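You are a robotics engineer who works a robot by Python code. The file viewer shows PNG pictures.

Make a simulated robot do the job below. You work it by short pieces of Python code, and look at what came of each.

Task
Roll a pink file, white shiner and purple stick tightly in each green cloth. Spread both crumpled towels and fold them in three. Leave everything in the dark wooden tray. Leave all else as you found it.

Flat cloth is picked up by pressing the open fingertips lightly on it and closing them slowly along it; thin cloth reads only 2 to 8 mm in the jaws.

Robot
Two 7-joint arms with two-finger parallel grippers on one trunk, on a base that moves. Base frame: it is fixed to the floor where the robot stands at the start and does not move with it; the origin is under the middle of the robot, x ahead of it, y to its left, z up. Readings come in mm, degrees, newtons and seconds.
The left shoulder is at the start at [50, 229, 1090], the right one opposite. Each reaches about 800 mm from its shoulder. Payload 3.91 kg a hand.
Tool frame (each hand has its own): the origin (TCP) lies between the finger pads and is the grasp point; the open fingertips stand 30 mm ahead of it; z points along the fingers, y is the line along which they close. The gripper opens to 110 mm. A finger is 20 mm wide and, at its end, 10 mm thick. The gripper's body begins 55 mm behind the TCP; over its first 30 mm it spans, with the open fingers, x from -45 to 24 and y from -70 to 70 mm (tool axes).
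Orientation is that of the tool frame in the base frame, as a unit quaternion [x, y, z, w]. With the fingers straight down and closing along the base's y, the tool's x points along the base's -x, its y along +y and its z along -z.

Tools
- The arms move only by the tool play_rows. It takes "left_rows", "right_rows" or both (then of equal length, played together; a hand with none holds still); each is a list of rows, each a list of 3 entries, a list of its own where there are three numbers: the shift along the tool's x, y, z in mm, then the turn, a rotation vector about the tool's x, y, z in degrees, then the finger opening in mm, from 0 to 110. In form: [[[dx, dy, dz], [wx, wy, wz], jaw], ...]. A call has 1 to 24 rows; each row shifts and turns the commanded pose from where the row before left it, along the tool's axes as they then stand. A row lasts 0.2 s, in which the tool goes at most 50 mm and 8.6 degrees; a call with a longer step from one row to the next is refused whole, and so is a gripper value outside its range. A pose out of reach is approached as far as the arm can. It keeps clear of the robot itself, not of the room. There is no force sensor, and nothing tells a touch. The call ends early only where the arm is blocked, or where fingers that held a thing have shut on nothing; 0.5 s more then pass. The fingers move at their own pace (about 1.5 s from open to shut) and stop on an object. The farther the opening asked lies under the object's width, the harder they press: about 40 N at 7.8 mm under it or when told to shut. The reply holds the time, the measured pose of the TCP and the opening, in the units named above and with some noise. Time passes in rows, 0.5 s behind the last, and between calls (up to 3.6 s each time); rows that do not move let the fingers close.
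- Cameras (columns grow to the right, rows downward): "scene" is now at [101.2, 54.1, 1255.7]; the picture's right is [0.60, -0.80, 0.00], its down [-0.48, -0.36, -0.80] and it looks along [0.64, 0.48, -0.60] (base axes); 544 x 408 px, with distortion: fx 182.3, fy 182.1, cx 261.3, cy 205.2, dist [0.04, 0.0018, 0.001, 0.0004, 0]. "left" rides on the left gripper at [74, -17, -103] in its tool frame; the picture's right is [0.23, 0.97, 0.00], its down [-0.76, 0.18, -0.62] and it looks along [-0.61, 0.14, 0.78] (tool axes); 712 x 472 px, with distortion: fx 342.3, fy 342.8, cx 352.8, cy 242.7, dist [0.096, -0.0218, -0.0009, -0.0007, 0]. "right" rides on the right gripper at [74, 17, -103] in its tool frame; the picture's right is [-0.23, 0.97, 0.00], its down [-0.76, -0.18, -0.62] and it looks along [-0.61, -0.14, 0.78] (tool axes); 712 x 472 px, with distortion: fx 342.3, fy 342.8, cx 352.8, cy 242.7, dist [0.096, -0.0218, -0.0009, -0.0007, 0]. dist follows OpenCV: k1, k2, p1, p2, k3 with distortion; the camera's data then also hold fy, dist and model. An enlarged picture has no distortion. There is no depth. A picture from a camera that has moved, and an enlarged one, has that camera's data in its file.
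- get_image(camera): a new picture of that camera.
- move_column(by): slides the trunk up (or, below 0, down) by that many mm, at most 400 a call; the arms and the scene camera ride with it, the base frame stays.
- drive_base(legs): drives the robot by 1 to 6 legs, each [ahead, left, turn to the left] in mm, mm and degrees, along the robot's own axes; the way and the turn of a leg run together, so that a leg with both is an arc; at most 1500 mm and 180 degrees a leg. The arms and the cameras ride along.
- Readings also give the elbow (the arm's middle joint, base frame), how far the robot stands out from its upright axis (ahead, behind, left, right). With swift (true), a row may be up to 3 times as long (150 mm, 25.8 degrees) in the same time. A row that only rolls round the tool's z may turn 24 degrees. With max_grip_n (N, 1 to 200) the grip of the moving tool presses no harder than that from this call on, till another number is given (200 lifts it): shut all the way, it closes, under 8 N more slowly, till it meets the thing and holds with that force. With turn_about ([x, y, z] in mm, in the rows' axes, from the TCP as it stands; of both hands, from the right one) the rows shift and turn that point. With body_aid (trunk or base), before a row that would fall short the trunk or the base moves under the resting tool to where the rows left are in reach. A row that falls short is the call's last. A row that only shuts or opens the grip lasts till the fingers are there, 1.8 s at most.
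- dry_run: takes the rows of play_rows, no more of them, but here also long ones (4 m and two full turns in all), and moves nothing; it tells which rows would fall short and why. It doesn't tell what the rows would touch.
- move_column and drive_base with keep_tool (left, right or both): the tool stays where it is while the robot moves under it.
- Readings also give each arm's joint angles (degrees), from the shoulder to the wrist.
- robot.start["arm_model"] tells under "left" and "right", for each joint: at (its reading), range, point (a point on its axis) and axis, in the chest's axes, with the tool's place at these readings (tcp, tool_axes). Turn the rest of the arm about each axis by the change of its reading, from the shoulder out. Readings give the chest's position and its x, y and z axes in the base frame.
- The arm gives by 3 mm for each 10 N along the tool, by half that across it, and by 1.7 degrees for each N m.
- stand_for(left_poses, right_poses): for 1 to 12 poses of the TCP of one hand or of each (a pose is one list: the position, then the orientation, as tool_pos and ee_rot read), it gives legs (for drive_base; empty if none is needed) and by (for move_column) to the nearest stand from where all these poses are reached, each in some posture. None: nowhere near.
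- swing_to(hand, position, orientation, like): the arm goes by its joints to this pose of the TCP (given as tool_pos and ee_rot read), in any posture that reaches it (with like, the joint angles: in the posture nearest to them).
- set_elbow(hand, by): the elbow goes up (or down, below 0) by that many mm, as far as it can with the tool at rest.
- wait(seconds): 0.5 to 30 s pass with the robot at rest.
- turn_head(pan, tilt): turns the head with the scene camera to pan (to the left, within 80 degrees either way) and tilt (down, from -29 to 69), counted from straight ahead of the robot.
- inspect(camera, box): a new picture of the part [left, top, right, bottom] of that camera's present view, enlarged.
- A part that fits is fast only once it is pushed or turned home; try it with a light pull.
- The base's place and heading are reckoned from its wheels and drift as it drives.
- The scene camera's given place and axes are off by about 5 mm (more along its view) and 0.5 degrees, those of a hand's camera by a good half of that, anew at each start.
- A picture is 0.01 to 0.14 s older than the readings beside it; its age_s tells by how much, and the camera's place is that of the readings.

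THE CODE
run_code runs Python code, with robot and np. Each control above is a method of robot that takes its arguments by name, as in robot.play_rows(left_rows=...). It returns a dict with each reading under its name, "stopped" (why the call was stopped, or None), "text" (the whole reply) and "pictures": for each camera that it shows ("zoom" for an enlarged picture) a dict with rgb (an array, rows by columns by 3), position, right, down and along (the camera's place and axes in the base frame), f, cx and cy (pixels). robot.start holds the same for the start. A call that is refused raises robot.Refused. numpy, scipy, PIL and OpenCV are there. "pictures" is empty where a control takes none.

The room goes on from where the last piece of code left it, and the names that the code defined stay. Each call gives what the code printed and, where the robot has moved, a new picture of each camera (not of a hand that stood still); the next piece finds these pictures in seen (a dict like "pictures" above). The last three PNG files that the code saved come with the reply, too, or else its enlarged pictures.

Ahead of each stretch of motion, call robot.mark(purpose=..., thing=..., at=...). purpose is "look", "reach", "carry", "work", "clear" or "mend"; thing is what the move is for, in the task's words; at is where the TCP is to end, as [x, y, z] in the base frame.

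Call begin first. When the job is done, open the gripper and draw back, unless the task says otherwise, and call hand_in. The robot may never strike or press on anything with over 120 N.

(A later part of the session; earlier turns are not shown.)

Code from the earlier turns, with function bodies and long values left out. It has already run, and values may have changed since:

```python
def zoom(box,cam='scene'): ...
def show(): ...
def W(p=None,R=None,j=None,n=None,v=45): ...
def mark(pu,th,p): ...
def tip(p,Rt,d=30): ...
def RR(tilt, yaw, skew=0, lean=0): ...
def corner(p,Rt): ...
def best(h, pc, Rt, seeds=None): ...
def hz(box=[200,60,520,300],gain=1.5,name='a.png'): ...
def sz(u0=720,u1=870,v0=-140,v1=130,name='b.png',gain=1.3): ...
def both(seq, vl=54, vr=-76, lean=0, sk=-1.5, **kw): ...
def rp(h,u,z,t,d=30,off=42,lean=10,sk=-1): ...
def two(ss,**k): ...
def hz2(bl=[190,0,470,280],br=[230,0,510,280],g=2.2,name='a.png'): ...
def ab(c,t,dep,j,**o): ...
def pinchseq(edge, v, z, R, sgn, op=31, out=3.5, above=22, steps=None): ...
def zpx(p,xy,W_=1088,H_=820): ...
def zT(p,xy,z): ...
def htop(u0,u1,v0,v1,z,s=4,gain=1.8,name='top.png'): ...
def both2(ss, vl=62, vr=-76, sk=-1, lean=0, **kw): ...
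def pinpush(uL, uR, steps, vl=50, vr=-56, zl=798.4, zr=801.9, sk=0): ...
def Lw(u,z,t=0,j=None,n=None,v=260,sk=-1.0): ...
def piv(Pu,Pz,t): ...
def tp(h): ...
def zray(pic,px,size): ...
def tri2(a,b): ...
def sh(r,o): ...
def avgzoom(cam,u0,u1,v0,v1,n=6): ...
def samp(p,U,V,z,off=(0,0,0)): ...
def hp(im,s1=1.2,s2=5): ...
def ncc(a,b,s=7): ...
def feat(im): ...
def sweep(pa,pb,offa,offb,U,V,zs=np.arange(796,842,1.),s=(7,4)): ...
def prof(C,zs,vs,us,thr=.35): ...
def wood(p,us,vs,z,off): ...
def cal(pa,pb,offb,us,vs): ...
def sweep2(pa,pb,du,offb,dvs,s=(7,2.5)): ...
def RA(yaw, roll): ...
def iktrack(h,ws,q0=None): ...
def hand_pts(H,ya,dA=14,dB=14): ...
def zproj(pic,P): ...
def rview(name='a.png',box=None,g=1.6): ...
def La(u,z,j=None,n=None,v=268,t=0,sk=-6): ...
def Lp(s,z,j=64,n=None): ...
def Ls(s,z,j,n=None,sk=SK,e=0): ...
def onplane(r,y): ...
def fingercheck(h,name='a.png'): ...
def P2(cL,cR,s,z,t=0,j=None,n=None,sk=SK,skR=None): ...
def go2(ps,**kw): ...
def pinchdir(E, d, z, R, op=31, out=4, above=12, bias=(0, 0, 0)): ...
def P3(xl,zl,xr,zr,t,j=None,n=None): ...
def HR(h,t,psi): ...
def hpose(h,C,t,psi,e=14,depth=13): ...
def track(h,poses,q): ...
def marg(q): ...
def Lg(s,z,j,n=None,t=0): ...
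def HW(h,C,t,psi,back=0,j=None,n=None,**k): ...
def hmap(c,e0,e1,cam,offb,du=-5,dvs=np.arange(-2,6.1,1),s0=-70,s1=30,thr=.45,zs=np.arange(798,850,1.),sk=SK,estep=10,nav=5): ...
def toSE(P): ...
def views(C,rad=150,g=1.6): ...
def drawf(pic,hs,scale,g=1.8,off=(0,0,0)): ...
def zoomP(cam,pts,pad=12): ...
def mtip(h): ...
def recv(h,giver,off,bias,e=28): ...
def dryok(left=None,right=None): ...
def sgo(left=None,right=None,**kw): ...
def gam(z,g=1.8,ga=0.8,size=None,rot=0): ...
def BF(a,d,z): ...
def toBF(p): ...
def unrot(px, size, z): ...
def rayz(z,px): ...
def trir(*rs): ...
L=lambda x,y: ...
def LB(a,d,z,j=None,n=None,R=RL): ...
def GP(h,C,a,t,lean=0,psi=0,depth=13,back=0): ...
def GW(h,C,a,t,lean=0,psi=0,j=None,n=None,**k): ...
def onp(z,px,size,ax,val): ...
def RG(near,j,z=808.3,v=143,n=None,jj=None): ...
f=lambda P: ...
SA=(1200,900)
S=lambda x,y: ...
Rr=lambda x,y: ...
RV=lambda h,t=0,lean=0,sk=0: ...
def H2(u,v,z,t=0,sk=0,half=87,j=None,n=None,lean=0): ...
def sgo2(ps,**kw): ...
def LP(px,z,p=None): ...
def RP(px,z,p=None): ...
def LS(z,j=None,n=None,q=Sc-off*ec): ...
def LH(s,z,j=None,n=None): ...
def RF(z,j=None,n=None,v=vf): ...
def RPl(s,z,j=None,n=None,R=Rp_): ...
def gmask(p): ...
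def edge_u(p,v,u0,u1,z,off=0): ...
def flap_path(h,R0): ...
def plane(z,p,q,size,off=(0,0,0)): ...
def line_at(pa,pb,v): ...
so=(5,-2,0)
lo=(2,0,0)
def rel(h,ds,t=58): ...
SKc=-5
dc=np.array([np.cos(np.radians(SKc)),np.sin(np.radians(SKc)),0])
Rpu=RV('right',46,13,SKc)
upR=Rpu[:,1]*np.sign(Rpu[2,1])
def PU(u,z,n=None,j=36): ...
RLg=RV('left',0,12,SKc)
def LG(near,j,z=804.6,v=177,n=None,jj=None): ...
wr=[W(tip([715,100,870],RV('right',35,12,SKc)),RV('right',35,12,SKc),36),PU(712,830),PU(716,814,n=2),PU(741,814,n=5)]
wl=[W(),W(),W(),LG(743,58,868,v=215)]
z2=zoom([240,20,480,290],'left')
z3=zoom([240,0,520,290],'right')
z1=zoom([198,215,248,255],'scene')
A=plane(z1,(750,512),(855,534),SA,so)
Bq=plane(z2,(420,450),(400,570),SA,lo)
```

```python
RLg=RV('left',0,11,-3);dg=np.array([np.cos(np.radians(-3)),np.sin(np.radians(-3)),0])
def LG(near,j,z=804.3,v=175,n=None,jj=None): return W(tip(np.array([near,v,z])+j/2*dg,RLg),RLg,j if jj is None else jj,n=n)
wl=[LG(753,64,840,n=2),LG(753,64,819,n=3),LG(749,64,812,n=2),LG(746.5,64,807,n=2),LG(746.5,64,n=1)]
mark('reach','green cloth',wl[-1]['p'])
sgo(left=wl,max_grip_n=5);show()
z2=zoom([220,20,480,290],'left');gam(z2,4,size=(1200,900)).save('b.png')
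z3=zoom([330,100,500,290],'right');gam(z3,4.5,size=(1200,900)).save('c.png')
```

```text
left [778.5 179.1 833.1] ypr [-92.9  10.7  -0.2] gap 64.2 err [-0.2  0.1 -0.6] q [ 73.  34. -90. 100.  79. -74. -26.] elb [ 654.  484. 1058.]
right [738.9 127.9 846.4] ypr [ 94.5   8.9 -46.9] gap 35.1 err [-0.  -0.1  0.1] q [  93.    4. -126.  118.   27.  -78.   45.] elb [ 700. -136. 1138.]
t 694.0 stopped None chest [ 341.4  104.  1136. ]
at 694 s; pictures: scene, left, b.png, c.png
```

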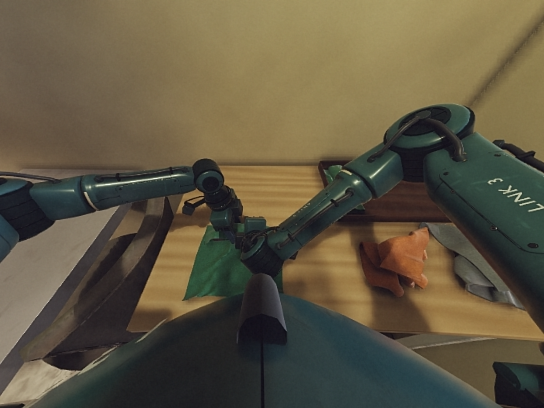

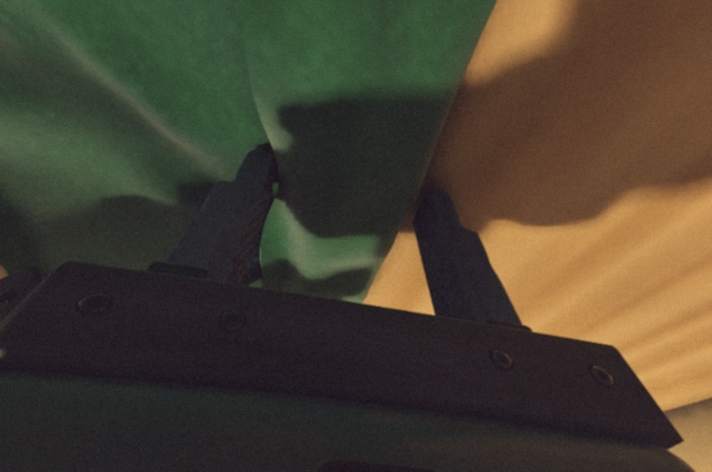

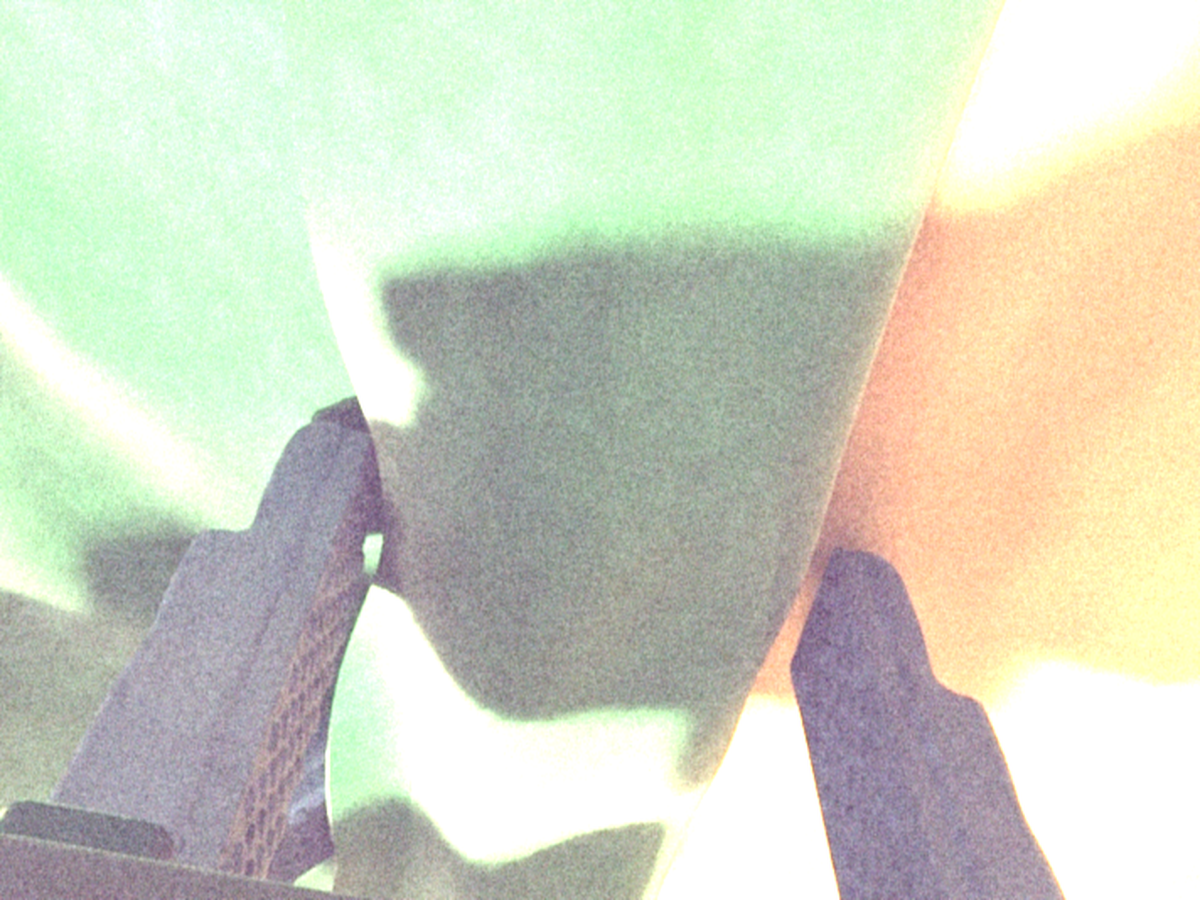

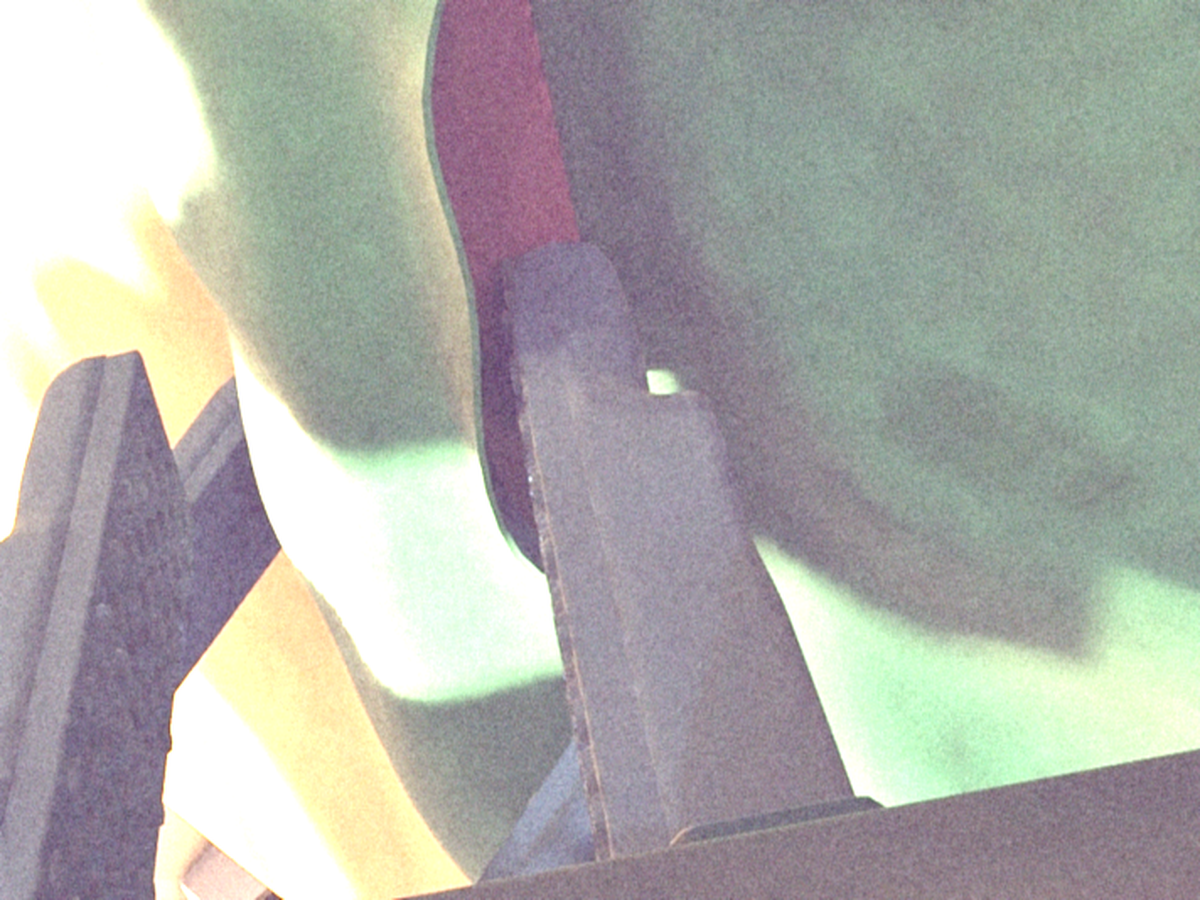

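```python
wl=[LG(752,57,n=2),LG(759,49,n=2),LG(765,41,n=2),LG(769,35,n=2),LG(769,35,jj=22,n=4)]
q=PU(748,813)
wr=[W(q['p']-8*Rpu[:,2],Rpu),W(q['p']-40*Rpu[:,2]+[0,-10,5],Rpu,45),W(tip([720,40,890],RV('right',25,15,0)),RV('right',25,15,0),55),W(),W()]
sgo(left=wl,right=wr,max_grip_n=5);show()
z2=zoom([220,0,480,290],'left');gam(z2,4,size=(1200,900)).save('b.png')
z1=zoom([190,200,295,280],'scene');gam(z1,1.6,size=(1200,900)).save('a.png')
```

```text
left [786.7 180.4 833.5] ypr [-92.9  10.9  -0. ] gap 24.2 err [-0.1  0.6 -0.2] q [ 73.  33. -89.  99.  80. -74. -27.] elb [ 654.  483. 1058.]
right [708.1  32.3 915.9] ypr [ 96.6  13.3 -26.1] gap 55.1 err [ 0.3  0.1 -0.4] q [ 112.   32. -124.  135.   54.  -54.   22.] elb [ 643. -280. 1226.]
t 697.9 stopped None chest [ 341.4  104.  1135.9]
at 698 s; pictures: scene, right, left, b.png, a.png
```

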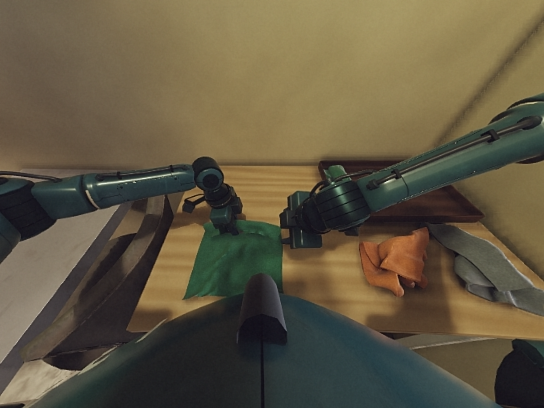

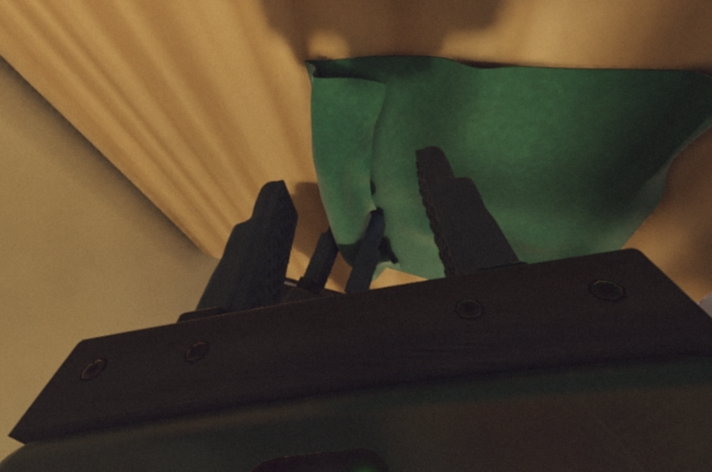

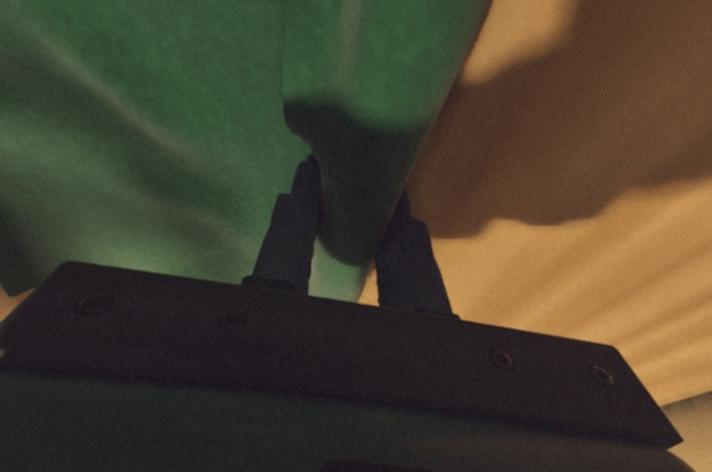

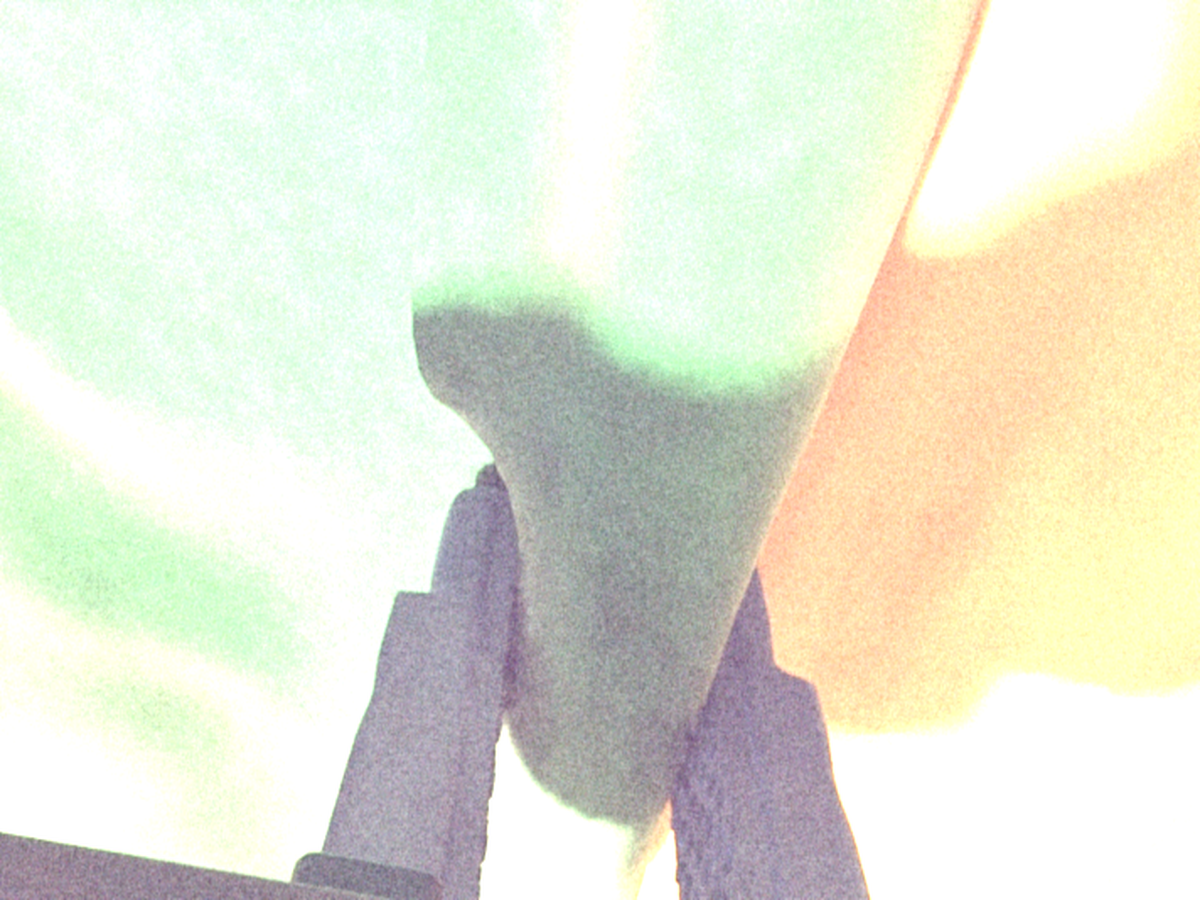

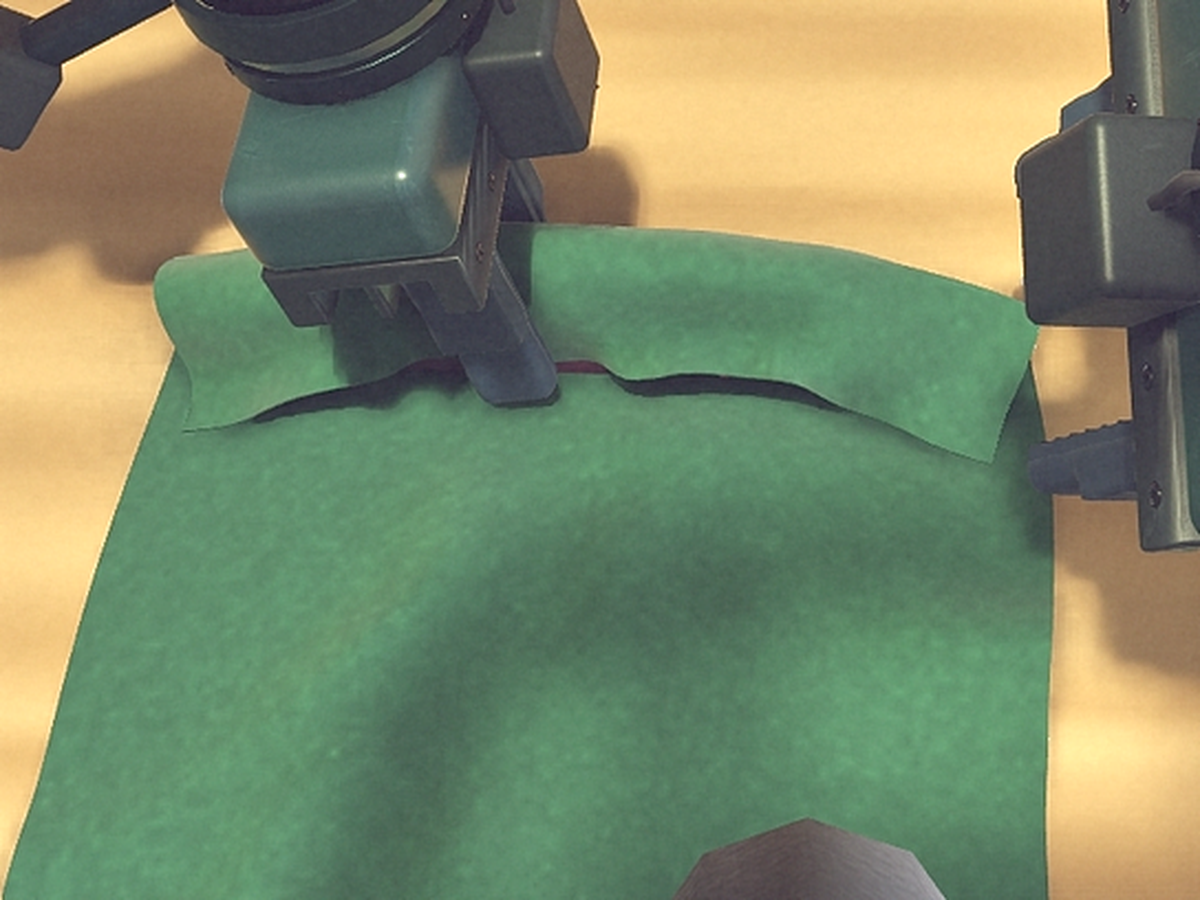

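```python
z1=zoom([222,220,262,245],'scene');gam(z1,2.6,size=(1200,900)).save('a.png')
z3=zoom([290,50,420,300],'right');gam(z3,3.0,size=(1500,1000),rot=2).save('c.png')
hmap((780,120),-50,30,'right',(0,0,3.3),du=0,s0=-36,s1=36,sk=-5,nav=4)
```

```text
s   -36 -32 -28 -24 -20 -16 -12  -8  -4   0   4   8  12  16  20  24  28  32
 30   .   2   .  -1   .  34  41  38  21  28  29  17   .   .   2   .   .   .
 20   .   .   .   .  39  16  43  27  39  31  23  18   .   6   1   .   .   .
 10   4  -1   .  34   .  49   .  40  31  28  24  20   .   .   .   .   .   .
  0   5   .  40   .   .   .   .   .   .   .   .   .   .   .   4   .   .   .
-10   .  45   .   .   .   .   .   .   .   .   .   .   4   1  -1   .   .   .
-20  49   .   .  30   .   .  16   .   .   .   .  12   9   9   .   .   .   .
-30   .   .   4   .   .  20   .   .   .   .   .  17  13   3   .   .   .   .
-40   .  11   5  14  11   .   .  26   .  13  16  11   9   2   .   .   .   .
-50  10   .  19  19   5  -1  31   .   .   .   .   .   .  -1   .   .   .   .
at 698 s; pictures: a.png, c.png
```

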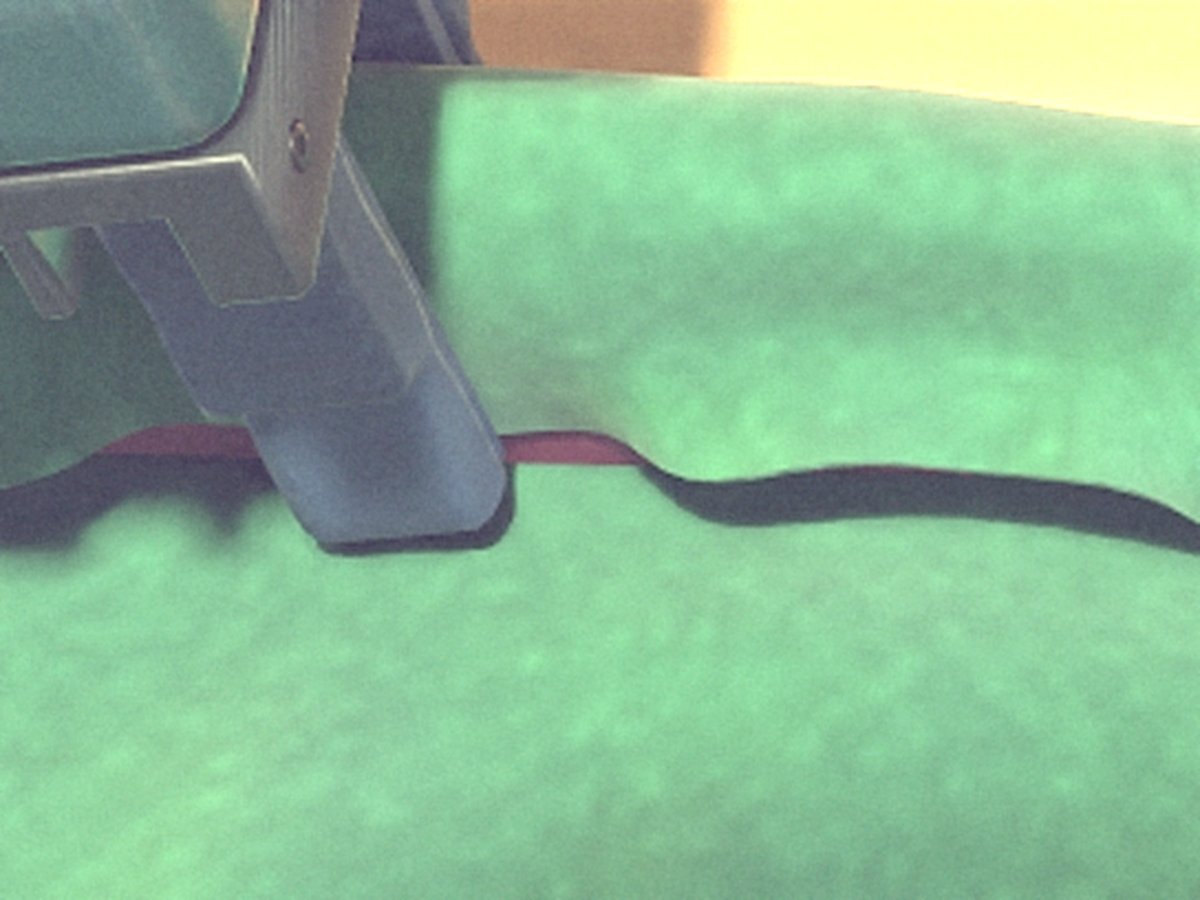

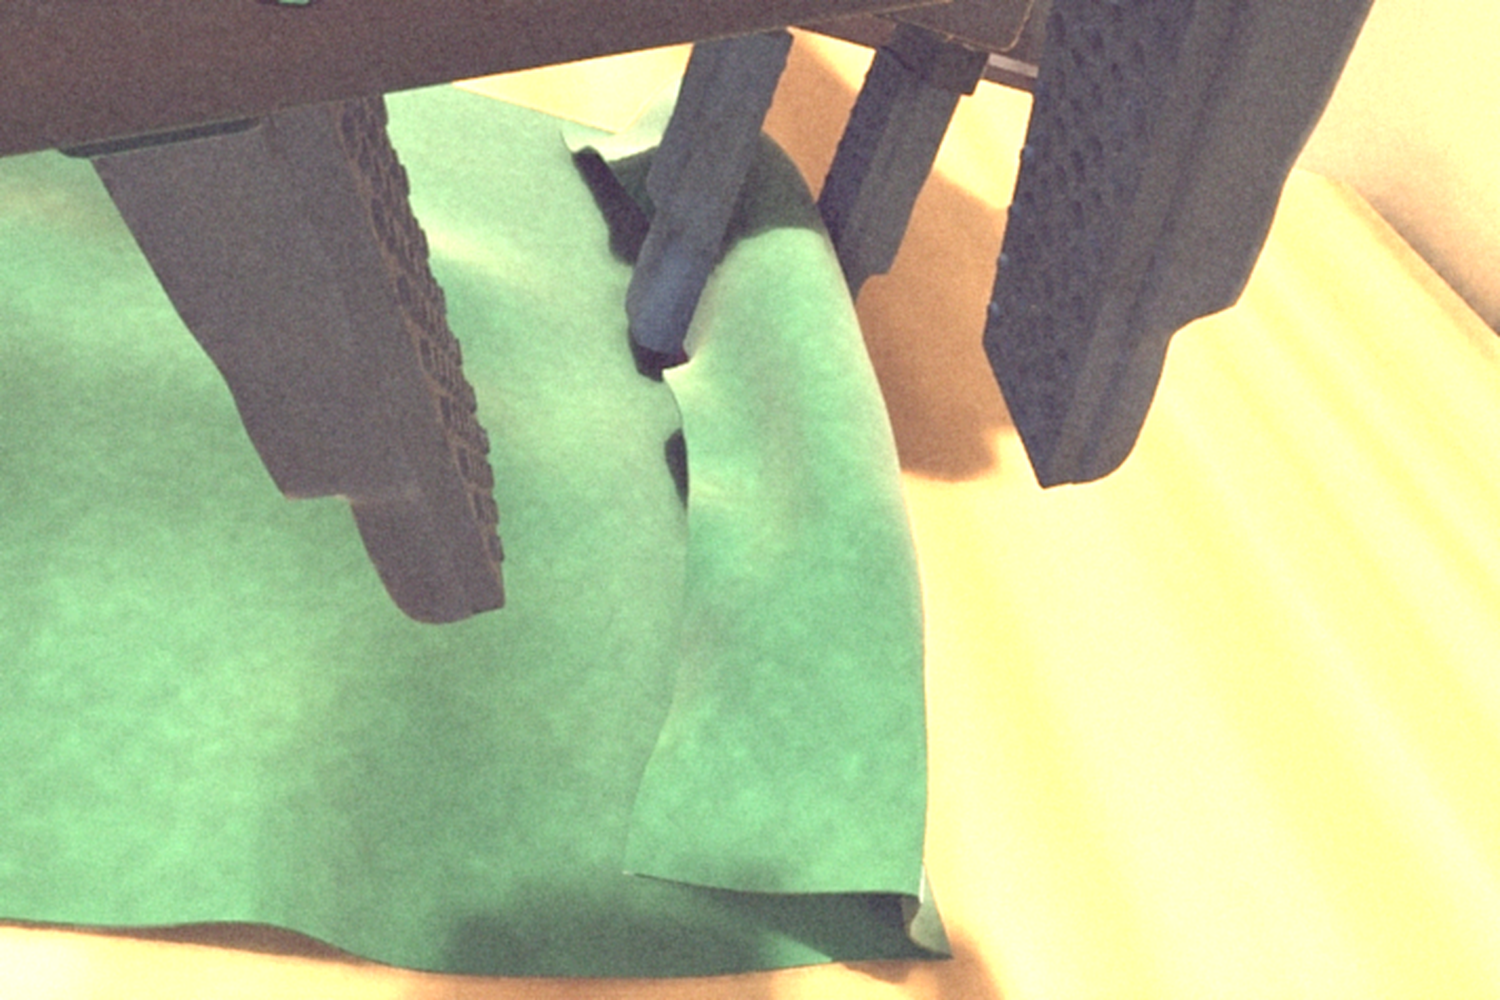

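```python
def GL(C,t,psi,a=18,j=None,n=None,back=0,lean=11): return GW('left',C,a,t,lean,psi,j=j,n=n,depth=12.5,back=back)
def GR(C,t,psi,a=-22,j=None,n=None,back=0,lean=12,depth=7): return GW('right',C,a,t,lean,psi,j=j,n=n,depth=depth,back=back)
C0=tp('left')-12.5*RLg[:,2]-18*np.array([np.sin(np.radians(3)),np.cos(np.radians(3)),0]);print(C0)
C1=np.array([760,85,965.]);TG=108;AL=40
wl=[GL(C0+[-2,0,22],3,-3,j=10,n=3),GL([775,150,890],18,-6,n=3),GL([772,125,940],45,-15,n=4),GL([766,100,962],78,-27,n=4),GL(C1,TG,-AL,n=4)]
wr=[W(tip([740,-10,930],RV('right',10,15,-8)),RV('right',10,15,-8),55),GR([815,-80,960],-15,-15,j=55),GR(C1,-45,-30,back=170,j=55),GR(C1,-62,-36,back=135,j=55),GR(C1,TG-180,-AL,back=100,j=55)]
iktrack('left',wl);iktrack('right',wr);print(dryok(wl,wr))
```

```text
[785.7 158.5 816.6]
left [784. 180. 856.] [ 75.  35. -89. 103.  78. -75. -24.] (np.float64(0.00042052915480223955),)
left [772. 172. 906.] [ 79.  38. -88. 118.  66. -74. -16.] (np.float64(0.001602528848008215),)
left [766. 149. 952.] [ 78.  41. -89. 132.  36. -70. -11.] (np.float64(0.0022434920180341845),)
left [761. 127. 966.] [ 61.  47. -92. 135. -17. -52.  -4.] (np.float64(0.004322084334856342),)
left [761. 112. 960.] [ 48.  45. -91. 117. -90. -40.  44.] (np.float64(0.012164565300974482),)
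right [734. -17. 959.] [ 118.   43. -121.  126.   91.  -54.   -5.] (np.float64(0.005045323636855072),)
right [ 814. -107.  982.] [ 110.   44. -115.   89.  124.  -79.  -37.] (np.float64(0.004079859547231957),)
right [ 845.  -36. 1098.] [ 108.   27. -107.   56.  153. -103.  -23.] (np.float64(0.0029375844742594677),)
right [ 838.  -40. 1038.] [  96.   29. -107.   54.  162. -102.  -22.] (np.float64(0.0005747371001942261),)
right [ 817.  -25. 1002.] [  87.   34. -100.   61.  164.  -96.  -18.] (np.float64(0.0018977364953336588),)
True
at 698 s; pictures: scene
```

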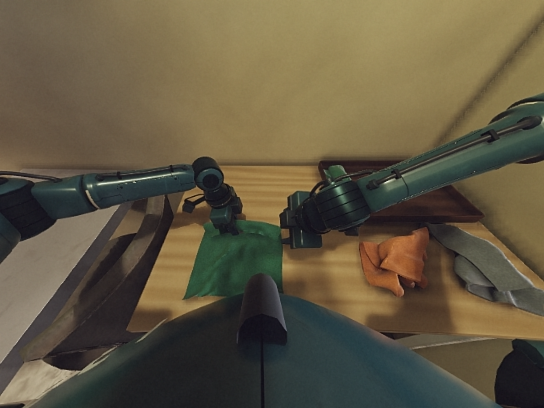

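```python
C1=np.array([760,85,978.]);TG=105
wl=[GL(C0+[-2,0,22],3,-3,j=10,n=3),GL([775,150,890],18,-6,n=3),GL([772,125,945],45,-15,n=4),GL([766,100,972],78,-27,n=4),GL(C1,TG,-AL,n=4)]
wr=[W(tip([740,-10,930],RV('right',10,15,-8)),RV('right',10,15,-8),55),GR([815,-80,960],-15,-15,j=55),GR(C1,-50,-30,back=165,j=55),GR(C1,-64,-36,back=135,j=55),GR(C1,TG-180,-AL,back=100,j=55)]
mark('work','green cloth',wl[-1]['p'])
sgo(left=wl,right=wr,max_grip_n=6);show()
z=views(C1,190)
```

```text
left [760.6 112.  972.9] ypr [-140.3   -2.8  104.4] gap 24.2 err [-0.4 -0.  -0.7] q [ 44.  46. -83. 121. -81. -32.  36.] elb [558. 539. 973.]
right [ 817.9  -26.4 1009.7] ypr [38.7  3.3 75.1] gap 55.1 err [-0.6 -0.2  0.6] q [  77.   33.  -81.   60.  154. -101.  -10.] elb [ 651. -281. 1081.]
t 702.6 stopped None chest [ 341.3  104.1 1136.5]
at 703 s; pictures: scene, right, left, b.png, a.png
```

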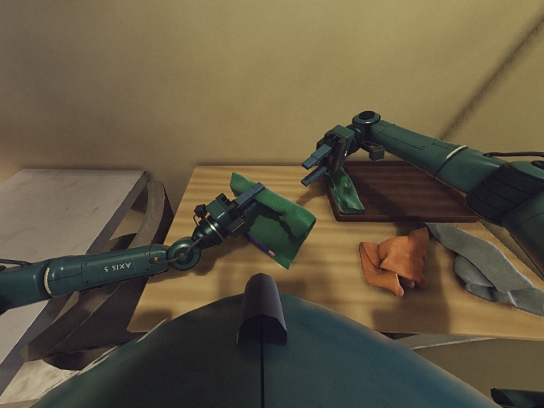

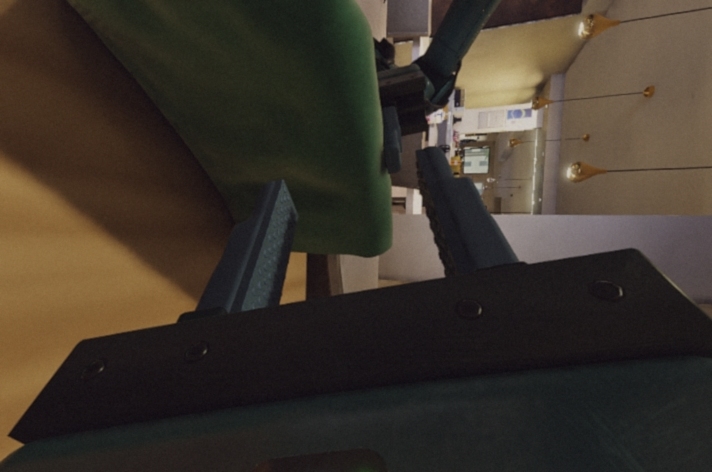

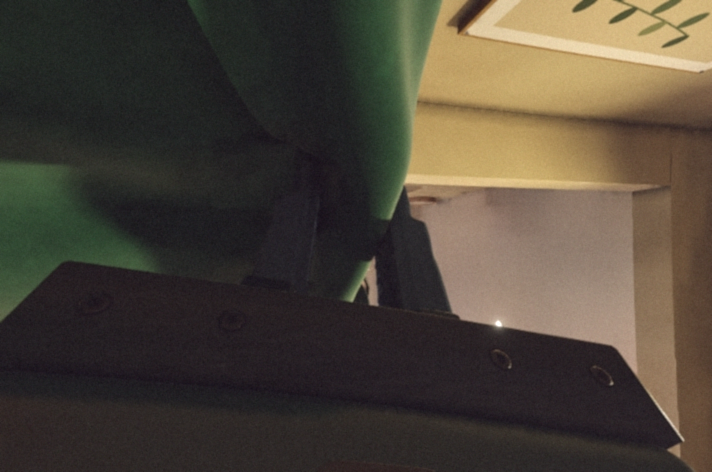

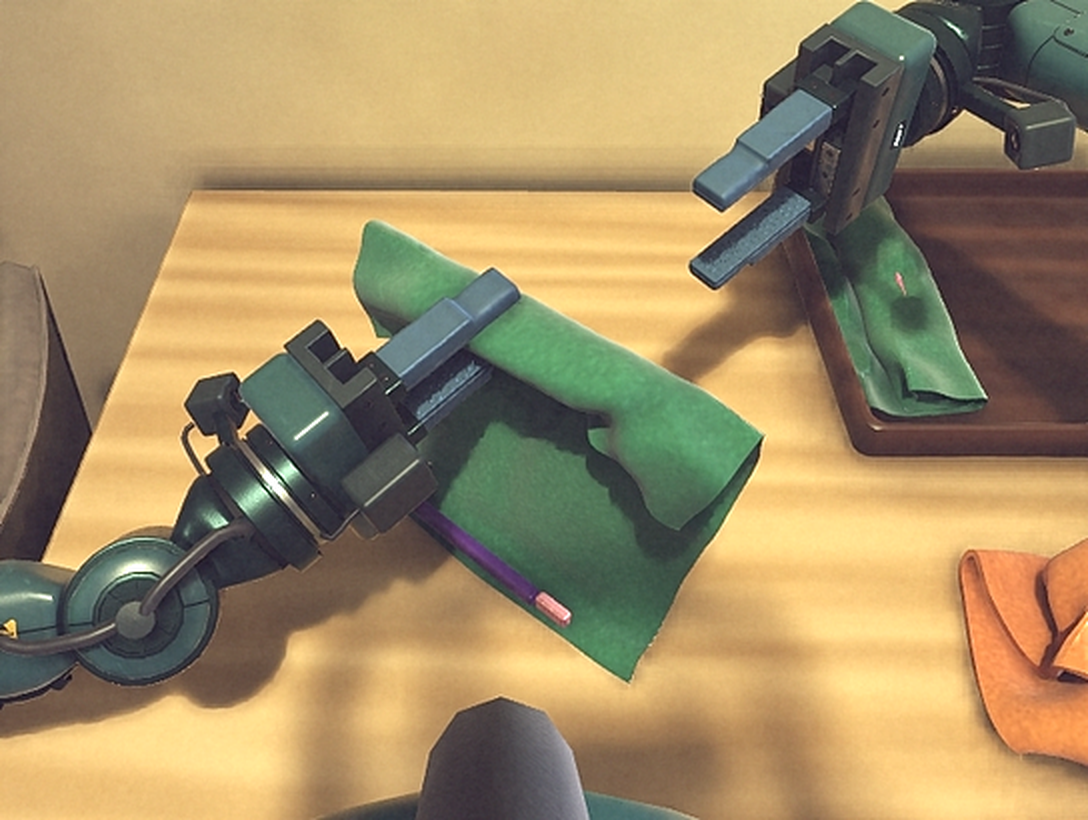

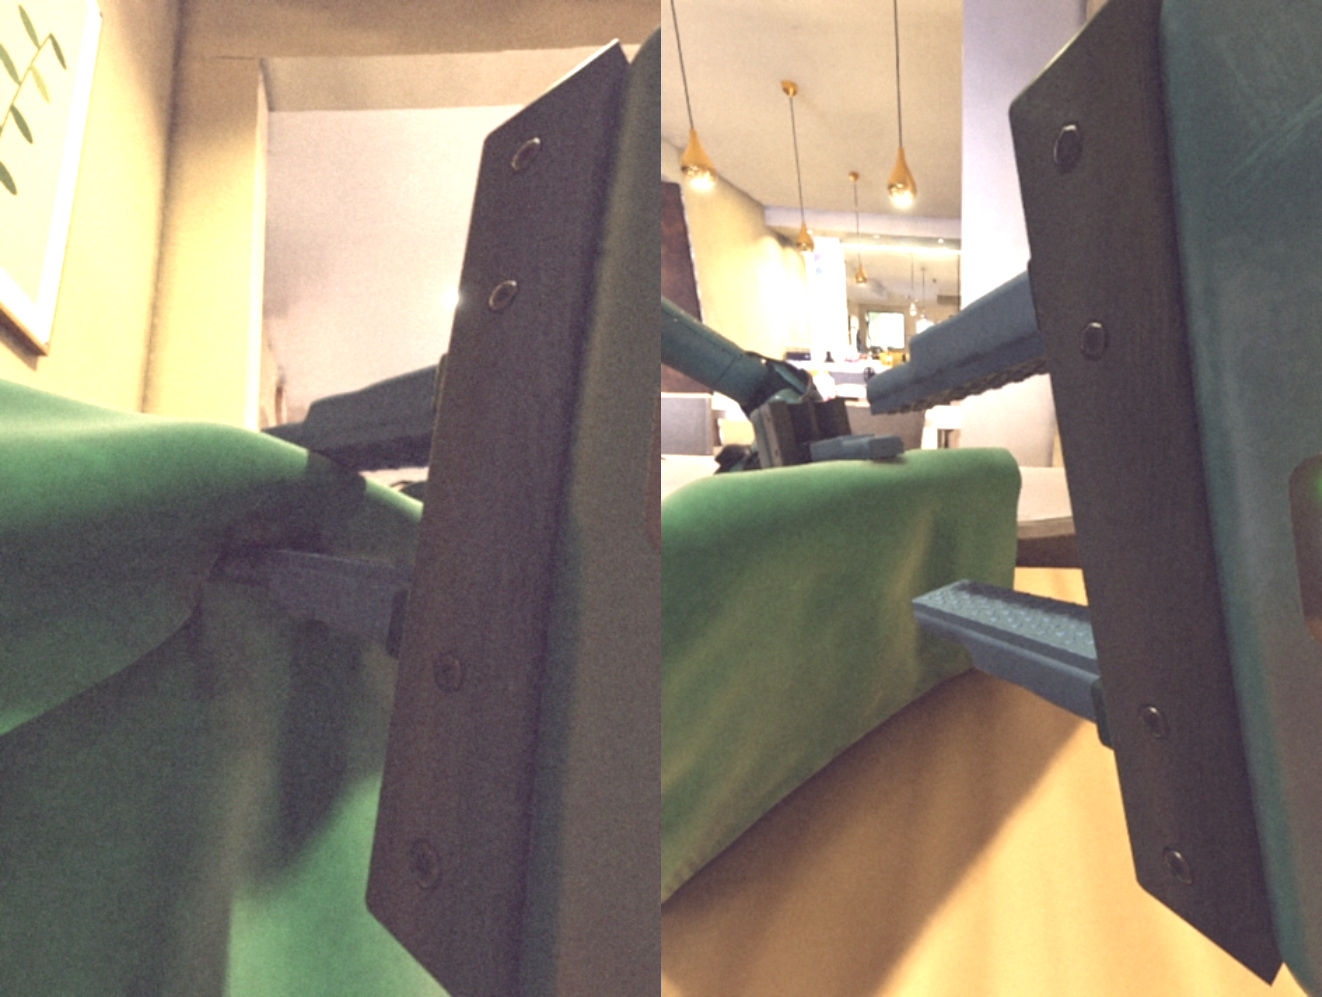

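```python
wl=[GL([760,80,1015],100,-38,n=3),GL([765,85,1040],80,-30,n=3),GL([760,120,1042],45,-15,n=4),GL([700,175,1040],18,-4,n=4),GL([640,185,1036],4,0,n=3)]
wr=[GR(C1,-60,-36,back=150,j=45,a=-60),GR([815,-80,960],-20,-25,j=35),W(tip([770,-50,900],RV('right',0,8,-30)),RV('right',0,8,-30),30),W(),W(tip([745,15,870],RV('right',0,5,-35)),RV('right',0,5,-35),30)]
iktrack('left',wl)
mark('mend','purple stick',wl[-1]['p'])
sgo(left=wl,right=wr);show()
z1=zoom([170,150,330,290],'scene');gam(z1,1.6,size=(1200,900)).save('a.png')
```

```text
left [ 760.  107. 1012.] [ 54.  47. -86. 128. -55. -35.  17.] (np.float64(0.0059122709275741606),)
left [ 761.  112. 1043.] [ 78.  45. -93. 139.  -3. -54.  -4.] (np.float64(0.006141248941055273),)
left [ 754.  144. 1054.] [ 98.  40. -86. 134.  58. -74.  -9.] (np.float64(0.0029597163340229007),)
left [ 696.  197. 1056.] [102.  45. -80. 133.  92. -85.  -6.] (np.float64(0.001338312791109151),)
left [ 639.  206. 1053.] [102.  46. -78. 135. 107. -87.   2.] (np.float64(0.0006580507756901322),)
left [ 639.1  207.  1052.2] ypr [-90.8  10.9   3.9] gap 24.2 err [ 0.3  0.6 -0.9] q [100.  46. -75. 135. 106. -89.   2.] elb [ 623.  538. 1179.]
right [743.5  12.8 899.6] ypr [55.1  5.3 -0.3] gap 29.4 err [ 0.  -0.  -0.3] q [ 85.  35. -93. 113.  81. -82.  23.] elb [ 651. -290. 1109.]
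t 707.6 stopped None chest [ 341.6  104.1 1134.6]
at 708 s; pictures: scene, right, left, a.png
```

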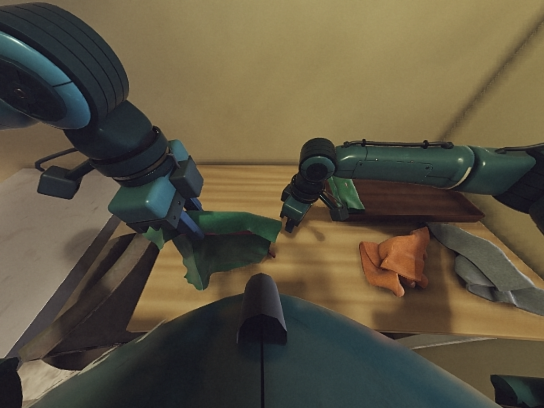

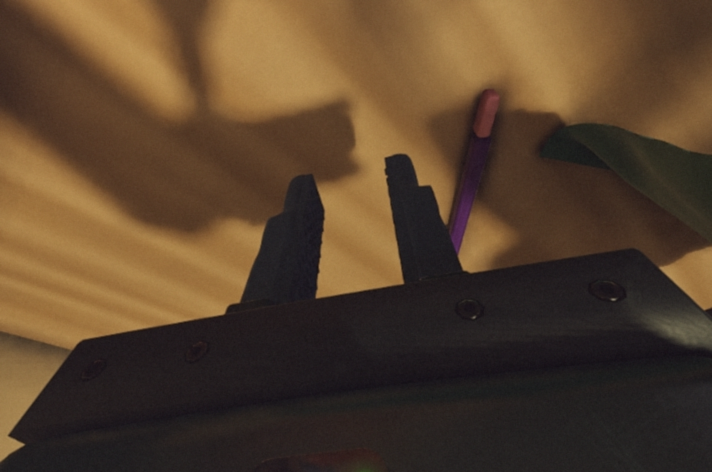

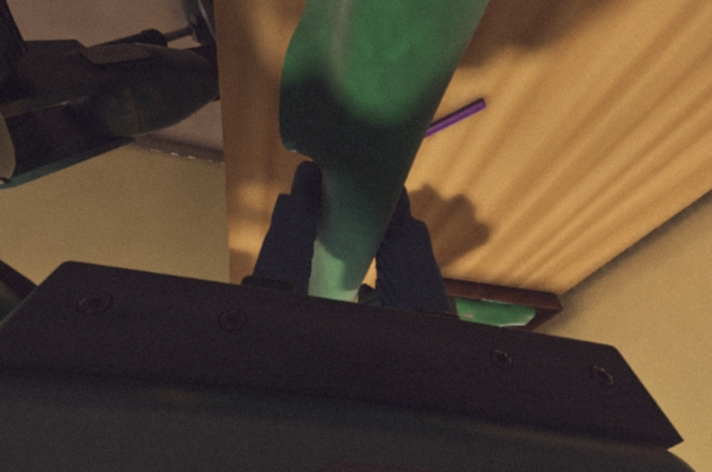

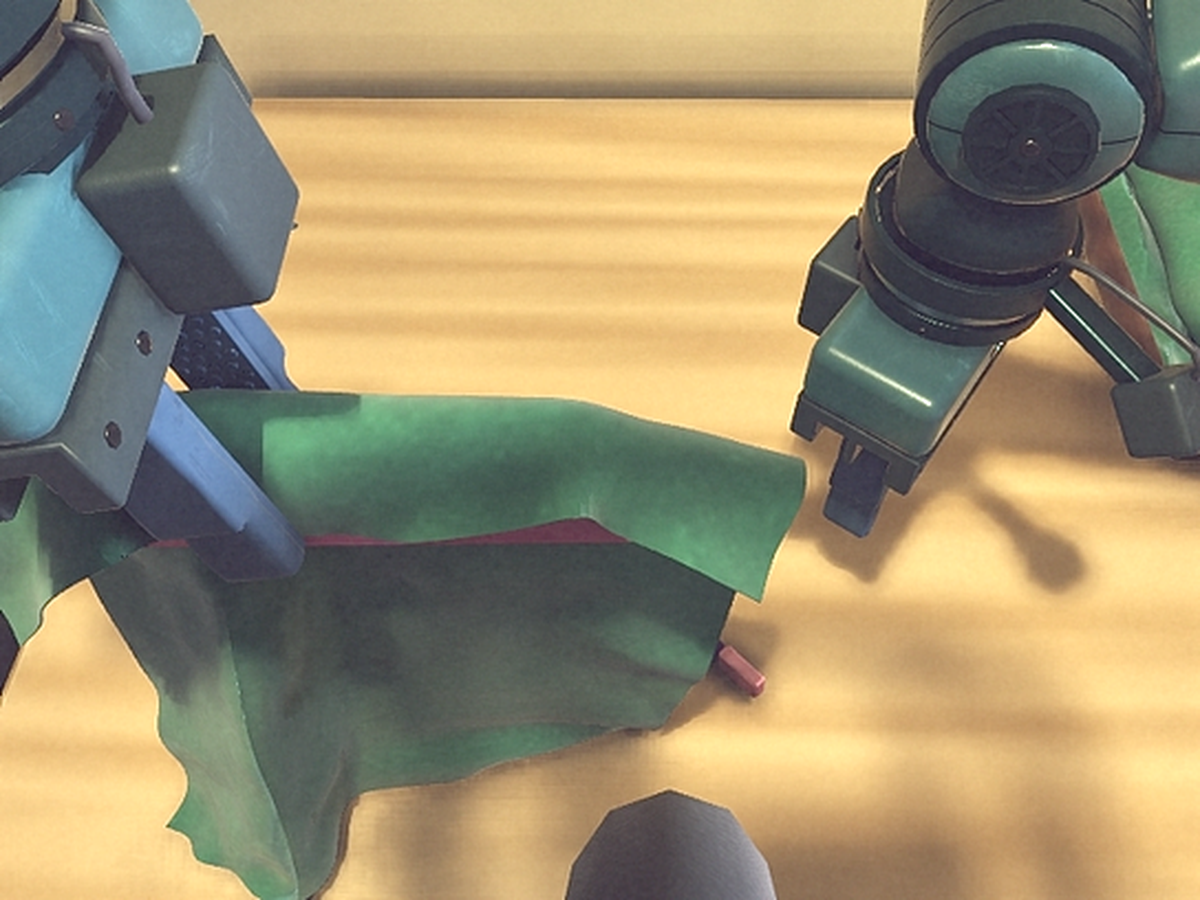

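```python
import inspect as _i
show()
ps=robot.get_image(camera='scene')['pictures']['scene']
pl=robot.get_image(camera='left')['pictures']['left']
pr=robot.get_image(camera='right')['pictures']['right']
gam(ps,1.4,0.9,size=(1360,1020)).save('s.png')
z=views([660,160,900],rad=200)
```

```text
left [ 639.1  207.  1052.2] ypr [-90.8  10.9   3.9] gap 24.2 err [ 0.3  0.6 -0.9] q [100.  46. -75. 135. 106. -89.   2.] elb [ 623.  538. 1179.]
right [743.5  12.8 899.6] ypr [55.1  5.3 -0.3] gap 29.4 err [ 0.  -0.  -0.3] q [ 85.  35. -93. 113.  81. -82.  23.] elb [ 651. -290. 1109.]
t 707.6 stopped None chest [ 341.6  104.1 1134.6]
at 709 s; pictures: s.png, b.png, a.png
```

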